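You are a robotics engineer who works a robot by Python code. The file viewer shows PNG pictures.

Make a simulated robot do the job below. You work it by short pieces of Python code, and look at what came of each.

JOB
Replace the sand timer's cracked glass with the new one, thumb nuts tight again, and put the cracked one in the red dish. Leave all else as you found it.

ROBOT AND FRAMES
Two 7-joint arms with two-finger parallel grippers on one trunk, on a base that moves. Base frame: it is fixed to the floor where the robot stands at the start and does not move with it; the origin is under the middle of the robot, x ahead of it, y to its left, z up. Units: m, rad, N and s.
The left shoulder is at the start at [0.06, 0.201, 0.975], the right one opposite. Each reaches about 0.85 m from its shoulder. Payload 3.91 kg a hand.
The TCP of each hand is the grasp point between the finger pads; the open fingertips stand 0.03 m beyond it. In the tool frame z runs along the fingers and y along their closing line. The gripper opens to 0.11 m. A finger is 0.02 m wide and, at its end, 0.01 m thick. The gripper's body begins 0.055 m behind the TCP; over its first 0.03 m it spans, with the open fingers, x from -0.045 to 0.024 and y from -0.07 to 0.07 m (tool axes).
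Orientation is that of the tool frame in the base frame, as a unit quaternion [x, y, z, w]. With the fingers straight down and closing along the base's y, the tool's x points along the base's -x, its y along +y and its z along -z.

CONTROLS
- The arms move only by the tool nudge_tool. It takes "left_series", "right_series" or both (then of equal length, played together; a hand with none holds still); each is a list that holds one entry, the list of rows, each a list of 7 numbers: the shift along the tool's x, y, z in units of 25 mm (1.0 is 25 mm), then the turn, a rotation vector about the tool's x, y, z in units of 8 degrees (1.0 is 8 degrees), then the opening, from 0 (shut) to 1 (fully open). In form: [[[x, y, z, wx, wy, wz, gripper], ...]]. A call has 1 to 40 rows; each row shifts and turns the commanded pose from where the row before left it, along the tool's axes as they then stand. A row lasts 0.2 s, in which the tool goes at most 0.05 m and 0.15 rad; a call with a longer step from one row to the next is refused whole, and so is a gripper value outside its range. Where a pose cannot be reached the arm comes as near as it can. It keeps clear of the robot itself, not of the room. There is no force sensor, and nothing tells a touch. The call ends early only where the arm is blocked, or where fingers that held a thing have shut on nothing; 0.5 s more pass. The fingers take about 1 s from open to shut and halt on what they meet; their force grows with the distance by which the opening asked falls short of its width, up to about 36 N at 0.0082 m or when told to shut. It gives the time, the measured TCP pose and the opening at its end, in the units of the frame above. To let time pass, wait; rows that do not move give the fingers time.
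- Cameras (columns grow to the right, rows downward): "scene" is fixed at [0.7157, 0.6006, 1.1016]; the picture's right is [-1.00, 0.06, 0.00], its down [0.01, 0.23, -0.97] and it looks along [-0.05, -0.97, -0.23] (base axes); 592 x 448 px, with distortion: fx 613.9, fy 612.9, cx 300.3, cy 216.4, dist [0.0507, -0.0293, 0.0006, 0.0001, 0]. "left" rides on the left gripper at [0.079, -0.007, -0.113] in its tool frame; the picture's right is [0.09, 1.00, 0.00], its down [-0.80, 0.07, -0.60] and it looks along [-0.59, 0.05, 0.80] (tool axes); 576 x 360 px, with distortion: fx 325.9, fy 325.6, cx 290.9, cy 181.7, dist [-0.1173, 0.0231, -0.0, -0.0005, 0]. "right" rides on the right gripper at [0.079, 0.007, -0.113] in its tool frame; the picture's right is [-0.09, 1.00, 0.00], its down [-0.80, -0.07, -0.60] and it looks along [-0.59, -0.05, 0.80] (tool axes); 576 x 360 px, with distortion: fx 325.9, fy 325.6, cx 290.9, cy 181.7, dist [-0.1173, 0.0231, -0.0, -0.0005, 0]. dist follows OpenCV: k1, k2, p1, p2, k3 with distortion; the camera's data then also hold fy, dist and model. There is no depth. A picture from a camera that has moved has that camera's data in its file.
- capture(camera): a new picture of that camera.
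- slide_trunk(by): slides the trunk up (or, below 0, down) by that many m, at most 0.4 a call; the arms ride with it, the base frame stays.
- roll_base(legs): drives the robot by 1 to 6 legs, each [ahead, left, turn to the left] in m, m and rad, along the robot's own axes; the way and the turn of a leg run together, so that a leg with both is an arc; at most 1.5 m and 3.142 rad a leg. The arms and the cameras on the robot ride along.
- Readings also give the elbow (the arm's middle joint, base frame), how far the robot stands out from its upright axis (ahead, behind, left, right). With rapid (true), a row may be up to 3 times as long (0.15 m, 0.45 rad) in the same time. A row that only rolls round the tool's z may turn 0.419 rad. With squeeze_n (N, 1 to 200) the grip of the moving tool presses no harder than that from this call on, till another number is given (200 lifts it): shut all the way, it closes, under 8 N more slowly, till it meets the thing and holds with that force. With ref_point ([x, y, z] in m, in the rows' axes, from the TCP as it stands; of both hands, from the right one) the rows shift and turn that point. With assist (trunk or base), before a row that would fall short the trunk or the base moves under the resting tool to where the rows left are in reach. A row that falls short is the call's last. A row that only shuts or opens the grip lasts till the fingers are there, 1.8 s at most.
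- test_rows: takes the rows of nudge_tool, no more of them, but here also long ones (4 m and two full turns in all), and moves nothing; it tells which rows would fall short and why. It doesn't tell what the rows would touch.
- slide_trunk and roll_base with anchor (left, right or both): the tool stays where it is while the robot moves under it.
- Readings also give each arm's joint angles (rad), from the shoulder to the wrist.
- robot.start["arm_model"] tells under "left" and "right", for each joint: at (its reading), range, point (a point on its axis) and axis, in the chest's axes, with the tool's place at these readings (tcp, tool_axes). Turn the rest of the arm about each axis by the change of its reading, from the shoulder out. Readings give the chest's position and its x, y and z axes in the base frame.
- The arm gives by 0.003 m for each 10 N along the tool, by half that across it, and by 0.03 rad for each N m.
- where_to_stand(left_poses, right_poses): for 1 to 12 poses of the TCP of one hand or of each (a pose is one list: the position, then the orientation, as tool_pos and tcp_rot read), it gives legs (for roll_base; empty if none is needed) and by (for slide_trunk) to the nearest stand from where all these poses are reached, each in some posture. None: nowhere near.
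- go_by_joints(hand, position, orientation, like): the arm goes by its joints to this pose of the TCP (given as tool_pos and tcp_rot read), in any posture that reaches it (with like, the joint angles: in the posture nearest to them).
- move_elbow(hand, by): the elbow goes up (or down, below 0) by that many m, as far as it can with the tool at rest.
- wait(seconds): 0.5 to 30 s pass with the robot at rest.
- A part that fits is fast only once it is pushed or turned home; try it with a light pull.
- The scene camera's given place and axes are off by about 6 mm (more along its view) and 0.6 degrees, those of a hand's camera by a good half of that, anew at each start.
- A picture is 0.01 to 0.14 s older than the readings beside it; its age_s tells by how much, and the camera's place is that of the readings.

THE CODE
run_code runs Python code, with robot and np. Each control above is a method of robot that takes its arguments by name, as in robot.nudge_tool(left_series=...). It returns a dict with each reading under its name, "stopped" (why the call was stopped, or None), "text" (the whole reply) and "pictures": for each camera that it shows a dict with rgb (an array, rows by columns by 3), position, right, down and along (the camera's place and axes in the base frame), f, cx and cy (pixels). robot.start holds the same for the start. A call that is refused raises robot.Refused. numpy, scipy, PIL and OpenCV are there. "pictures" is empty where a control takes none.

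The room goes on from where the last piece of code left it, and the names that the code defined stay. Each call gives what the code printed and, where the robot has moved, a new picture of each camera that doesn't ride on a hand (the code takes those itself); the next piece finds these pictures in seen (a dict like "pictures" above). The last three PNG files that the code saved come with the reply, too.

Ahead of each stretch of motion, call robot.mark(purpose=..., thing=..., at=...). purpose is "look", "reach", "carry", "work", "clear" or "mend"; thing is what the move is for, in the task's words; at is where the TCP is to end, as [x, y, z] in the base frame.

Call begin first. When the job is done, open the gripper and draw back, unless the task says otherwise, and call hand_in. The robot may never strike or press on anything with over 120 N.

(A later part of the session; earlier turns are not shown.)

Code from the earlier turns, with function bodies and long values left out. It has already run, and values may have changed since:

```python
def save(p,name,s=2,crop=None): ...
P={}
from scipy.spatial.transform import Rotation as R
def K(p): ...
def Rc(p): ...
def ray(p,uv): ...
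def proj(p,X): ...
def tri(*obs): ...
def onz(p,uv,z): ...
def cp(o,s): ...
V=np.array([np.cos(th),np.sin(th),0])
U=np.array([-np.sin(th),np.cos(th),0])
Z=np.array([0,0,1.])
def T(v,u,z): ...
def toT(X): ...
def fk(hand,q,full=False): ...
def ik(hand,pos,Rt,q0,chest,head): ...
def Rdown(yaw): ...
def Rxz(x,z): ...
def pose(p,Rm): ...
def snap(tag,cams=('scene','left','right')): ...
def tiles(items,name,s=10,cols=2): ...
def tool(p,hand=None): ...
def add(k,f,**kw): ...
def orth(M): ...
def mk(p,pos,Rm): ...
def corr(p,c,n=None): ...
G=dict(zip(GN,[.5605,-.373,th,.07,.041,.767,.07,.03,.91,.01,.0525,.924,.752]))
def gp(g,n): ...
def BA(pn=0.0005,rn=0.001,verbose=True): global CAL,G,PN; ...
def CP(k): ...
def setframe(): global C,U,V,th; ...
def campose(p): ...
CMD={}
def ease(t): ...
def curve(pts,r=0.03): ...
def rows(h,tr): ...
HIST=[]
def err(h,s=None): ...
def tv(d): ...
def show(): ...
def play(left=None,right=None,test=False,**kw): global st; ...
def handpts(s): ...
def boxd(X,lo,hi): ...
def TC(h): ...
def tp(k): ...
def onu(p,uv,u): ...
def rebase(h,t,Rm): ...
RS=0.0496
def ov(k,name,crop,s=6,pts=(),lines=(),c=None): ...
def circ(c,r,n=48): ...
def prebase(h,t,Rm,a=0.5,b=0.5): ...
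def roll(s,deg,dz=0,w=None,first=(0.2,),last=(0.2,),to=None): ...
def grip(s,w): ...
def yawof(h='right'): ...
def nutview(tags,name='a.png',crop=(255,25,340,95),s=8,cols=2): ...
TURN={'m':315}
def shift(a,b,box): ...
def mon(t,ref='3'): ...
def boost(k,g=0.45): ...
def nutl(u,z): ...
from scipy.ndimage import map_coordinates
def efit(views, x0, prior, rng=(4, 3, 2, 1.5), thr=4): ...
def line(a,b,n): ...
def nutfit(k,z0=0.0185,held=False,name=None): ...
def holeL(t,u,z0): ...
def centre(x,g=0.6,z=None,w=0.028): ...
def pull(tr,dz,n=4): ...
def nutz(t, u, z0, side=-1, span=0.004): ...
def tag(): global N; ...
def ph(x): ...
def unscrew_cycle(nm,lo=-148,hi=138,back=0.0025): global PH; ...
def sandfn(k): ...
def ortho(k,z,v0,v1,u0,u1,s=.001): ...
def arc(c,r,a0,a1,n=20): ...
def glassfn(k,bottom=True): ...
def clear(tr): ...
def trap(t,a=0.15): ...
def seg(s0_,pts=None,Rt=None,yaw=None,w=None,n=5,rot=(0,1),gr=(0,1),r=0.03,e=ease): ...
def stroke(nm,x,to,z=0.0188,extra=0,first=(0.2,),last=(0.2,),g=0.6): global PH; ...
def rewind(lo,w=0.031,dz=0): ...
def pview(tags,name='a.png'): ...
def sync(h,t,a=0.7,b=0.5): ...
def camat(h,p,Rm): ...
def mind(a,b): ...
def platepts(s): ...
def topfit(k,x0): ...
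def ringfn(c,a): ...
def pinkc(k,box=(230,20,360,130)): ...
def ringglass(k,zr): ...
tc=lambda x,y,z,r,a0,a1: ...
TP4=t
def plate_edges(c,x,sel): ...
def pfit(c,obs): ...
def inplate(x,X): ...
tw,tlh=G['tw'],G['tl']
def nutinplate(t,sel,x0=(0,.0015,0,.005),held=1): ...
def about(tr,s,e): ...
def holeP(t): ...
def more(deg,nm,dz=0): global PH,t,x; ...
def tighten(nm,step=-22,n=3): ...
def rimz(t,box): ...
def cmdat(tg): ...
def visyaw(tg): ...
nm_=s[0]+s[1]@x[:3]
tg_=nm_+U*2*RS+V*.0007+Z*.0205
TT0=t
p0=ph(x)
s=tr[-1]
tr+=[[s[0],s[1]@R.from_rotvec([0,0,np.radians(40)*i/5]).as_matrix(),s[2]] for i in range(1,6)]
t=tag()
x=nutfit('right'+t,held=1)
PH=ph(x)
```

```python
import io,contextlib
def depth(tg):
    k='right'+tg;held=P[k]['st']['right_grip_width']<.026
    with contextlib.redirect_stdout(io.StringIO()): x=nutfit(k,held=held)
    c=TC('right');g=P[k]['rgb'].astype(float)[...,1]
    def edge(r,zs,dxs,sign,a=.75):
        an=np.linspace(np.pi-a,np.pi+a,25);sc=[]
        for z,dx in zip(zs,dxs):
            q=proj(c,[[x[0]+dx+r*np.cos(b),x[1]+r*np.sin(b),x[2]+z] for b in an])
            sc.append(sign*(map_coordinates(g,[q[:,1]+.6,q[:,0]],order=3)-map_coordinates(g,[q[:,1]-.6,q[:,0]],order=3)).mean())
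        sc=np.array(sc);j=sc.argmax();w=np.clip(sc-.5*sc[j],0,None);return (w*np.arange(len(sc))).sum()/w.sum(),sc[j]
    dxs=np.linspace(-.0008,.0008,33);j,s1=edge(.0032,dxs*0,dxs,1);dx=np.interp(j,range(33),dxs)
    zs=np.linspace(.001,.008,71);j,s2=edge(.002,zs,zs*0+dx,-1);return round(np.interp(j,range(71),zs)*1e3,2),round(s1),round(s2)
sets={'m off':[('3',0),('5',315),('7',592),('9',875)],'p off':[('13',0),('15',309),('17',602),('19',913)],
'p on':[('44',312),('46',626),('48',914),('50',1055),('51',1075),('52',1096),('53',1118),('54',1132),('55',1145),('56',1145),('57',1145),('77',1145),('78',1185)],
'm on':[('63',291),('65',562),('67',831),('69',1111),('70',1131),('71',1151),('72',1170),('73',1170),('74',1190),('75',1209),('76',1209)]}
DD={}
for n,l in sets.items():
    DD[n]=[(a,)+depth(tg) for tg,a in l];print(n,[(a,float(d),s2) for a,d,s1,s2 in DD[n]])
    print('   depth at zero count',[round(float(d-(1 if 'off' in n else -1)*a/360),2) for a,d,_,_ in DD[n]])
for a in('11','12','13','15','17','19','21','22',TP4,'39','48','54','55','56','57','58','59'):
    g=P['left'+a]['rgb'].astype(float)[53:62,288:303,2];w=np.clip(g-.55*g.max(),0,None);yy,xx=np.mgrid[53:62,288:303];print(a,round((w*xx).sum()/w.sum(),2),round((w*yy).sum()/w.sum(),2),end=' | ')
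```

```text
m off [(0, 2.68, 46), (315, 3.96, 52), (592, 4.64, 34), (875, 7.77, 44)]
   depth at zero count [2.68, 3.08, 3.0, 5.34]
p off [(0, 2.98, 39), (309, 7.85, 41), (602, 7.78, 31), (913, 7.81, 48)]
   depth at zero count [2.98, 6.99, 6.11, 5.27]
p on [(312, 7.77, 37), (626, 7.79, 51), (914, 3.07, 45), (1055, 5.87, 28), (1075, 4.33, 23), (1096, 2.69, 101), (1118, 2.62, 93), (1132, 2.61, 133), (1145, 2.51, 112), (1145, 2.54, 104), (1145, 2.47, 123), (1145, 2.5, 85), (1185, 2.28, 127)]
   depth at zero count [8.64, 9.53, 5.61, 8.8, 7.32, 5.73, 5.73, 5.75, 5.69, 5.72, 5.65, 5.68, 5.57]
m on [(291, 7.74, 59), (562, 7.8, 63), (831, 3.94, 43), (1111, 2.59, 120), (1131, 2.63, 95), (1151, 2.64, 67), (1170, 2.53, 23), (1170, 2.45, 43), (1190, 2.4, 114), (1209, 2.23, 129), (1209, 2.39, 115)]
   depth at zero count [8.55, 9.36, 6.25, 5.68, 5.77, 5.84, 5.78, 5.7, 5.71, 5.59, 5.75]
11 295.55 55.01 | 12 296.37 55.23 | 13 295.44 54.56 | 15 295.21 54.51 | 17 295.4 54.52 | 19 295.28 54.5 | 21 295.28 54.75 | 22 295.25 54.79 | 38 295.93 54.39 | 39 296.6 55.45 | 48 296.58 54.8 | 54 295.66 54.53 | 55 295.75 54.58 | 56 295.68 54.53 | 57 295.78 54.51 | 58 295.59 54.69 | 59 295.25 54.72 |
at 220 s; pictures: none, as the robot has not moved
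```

```python
robot.mark(purpose='clear',thing='sand timer',at=list(map(float,T(-0.12,-0.10,1.05))))
play(right=grip(CMD['right'],0.032))
s=CMD['right'];tr=seg(s,[s[0]+Z*.07,T(-0.12,-0.10,1.05)],yaw=np.radians(100),w=0.11,n=18,r=0.04,rot=(.2,1),gr=(.35,.9))
s=CMD['left'];tl=[[s[0],s[1],w] for w in(0.04,0.04,0.065,0.08,0.08,0.08,0.08)]
tl+=seg(tl[-1],[s[0]+U*.11,T(-0.12,0.23,0.94)],n=12,r=0.04,w=0.11,gr=(.5,1))
print([toT(a[0]).round(3) for a in tl[7:]])
play(tl,tr);t=tag();snap(t)
save(P['left'+t],'left.png',5,(90,0,330,215));save(P['right'+t],'right.png',2);tiles([(P['scene'+a],(185,165,455,400)) for a in('0',t)],'a.png',3)
print(shift('scene0','scene'+t,(322,284,380,306)),shift('scene0','scene'+t,(190,330,290,360)),shift('scene0','scene'+t,(0,140,190,420)))
```

```text
t 221.5 stopped None chest [0.148, -0.0214, 0.9747]
left cmd [-0.0001  0.0519  0.9099] err mm [0.3 0.7 2.3] mrad [-2.  0.  1.] w 0.0597 q [-0.017, 1.089, 0.312, 1.553, 1.391, 0.946, 0.583]
right cmd [-0.002   0.0514  0.9529] err mm [ 0.4  0.4 -0.1] mrad [ 3. -3. -6.] w 0.0323 q [-0.056, 0.567, 0.319, 1.477, -0.524, 1.283, 2.288]
[array([-0.   ,  0.057,  0.91 ]), array([-0.  ,  0.07,  0.91]), array([-0.  ,  0.09,  0.91]), array([-0.   ,  0.115,  0.91 ]), array([-0.003,  0.143,  0.911]), array([-0.018,  0.169,  0.914]), array([-0.042,  0.186,  0.92 ]), array([-0.066,  0.2  ,  0.927]), array([-0.088,  0.212,  0.932]), array([-0.105,  0.221,  0.936]), array([-0.116,  0.228,  0.939]), array([-0.12,  0.23,  0.94])]
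t 226.5 stopped None chest [0.1473, -0.0216, 0.9743]
left cmd [-0.12  0.23  0.94] err mm [-0.1 -0.3 -0.3] mrad [2. 5. 7.] w 0.1102 q [0.326, 0.653, 0.197, 2.1, 1.23, 1.204, 0.445]
right cmd [-0.12 -0.1   1.05] err mm [ 0.9  2.5 -0.7] mrad [ 6.  1. -5.] w 0.1083 q [0.4, 0.045, 0.463, 1.674, -0.368, 1.457, 0.126]
(array([-1.68,  1.01]), 0.851) (array([0.09, 0.01]), 0.98) (array([-0.01, -0.01]), 0.999)
at 226 s; pictures: scene, left.png, right.png, a.png
```

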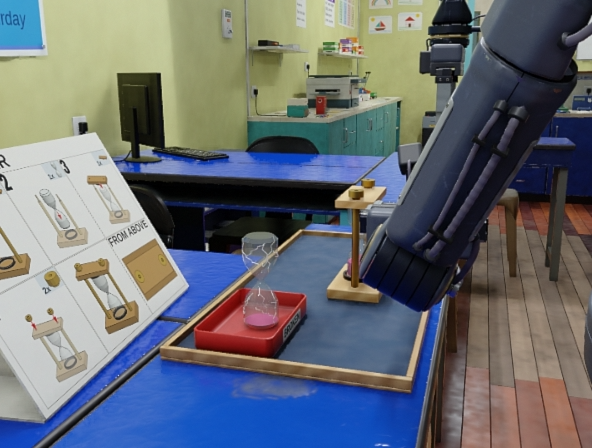

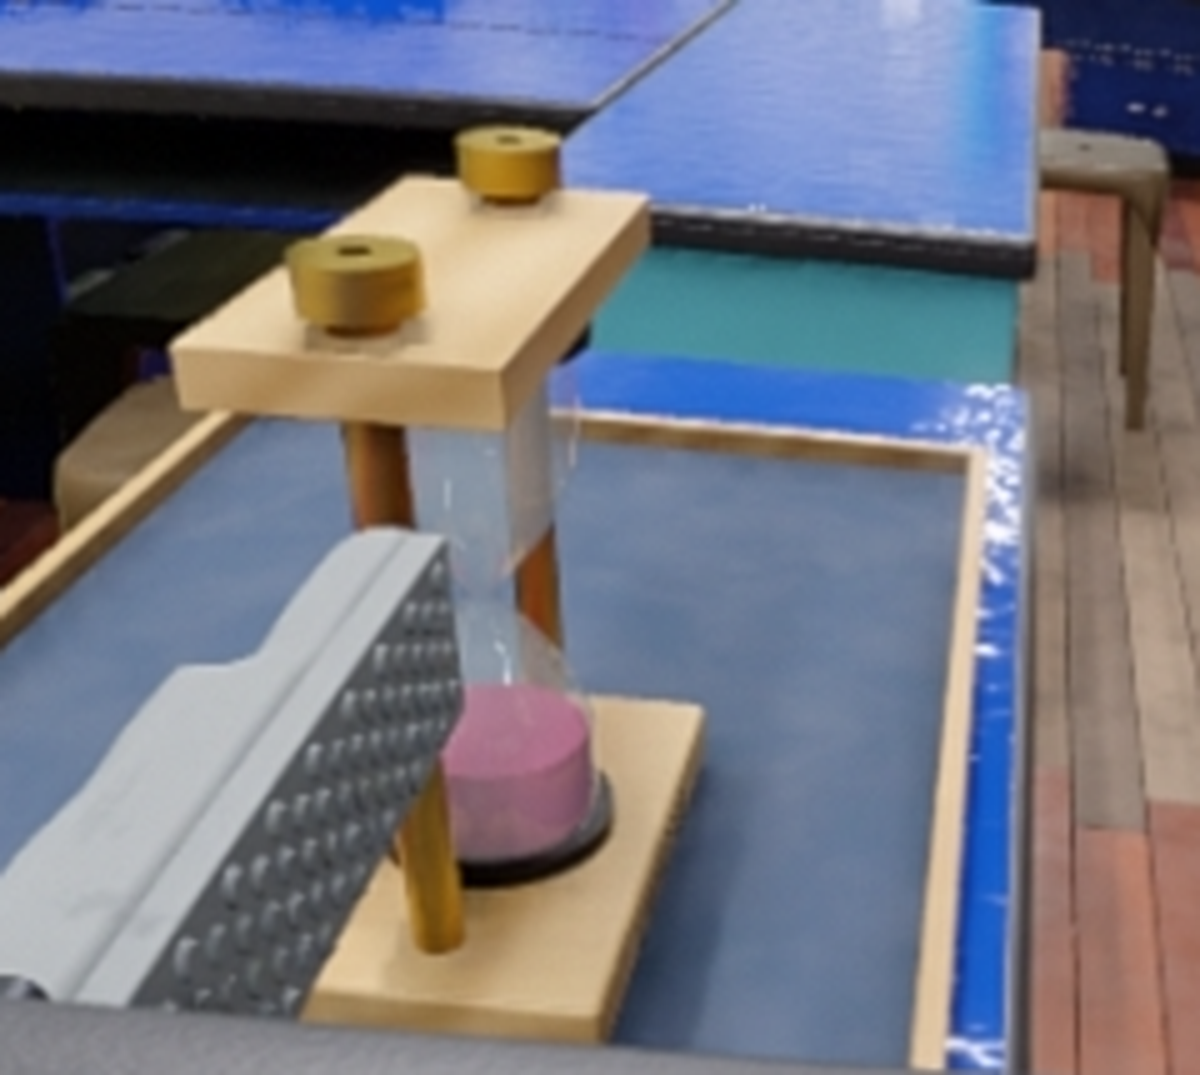

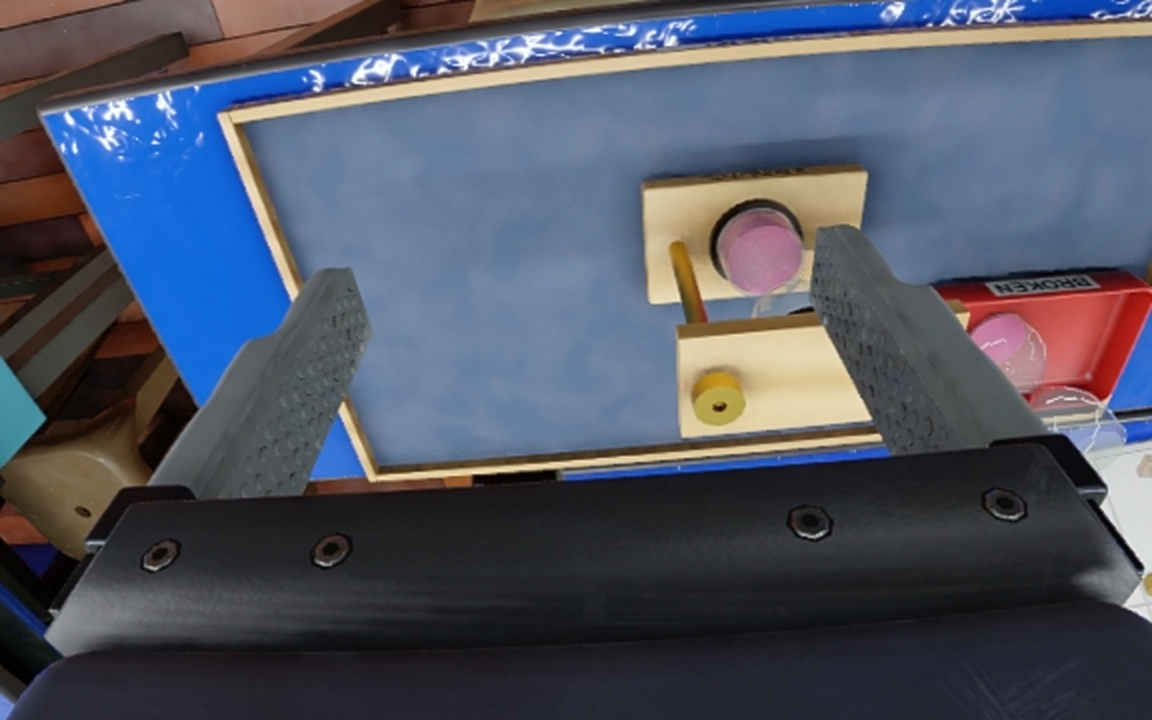

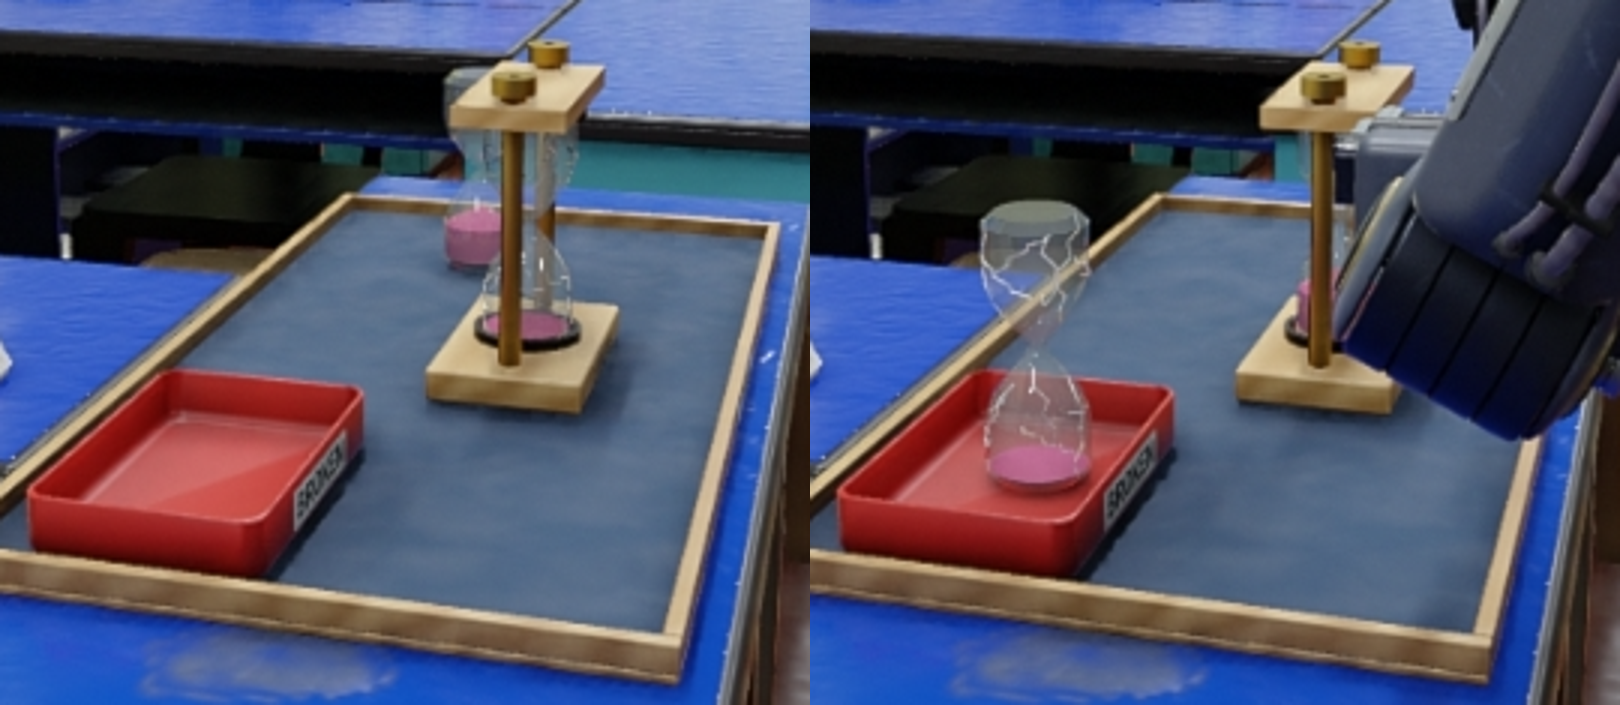

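Request:
hand_in()

```text
Handed in.
```

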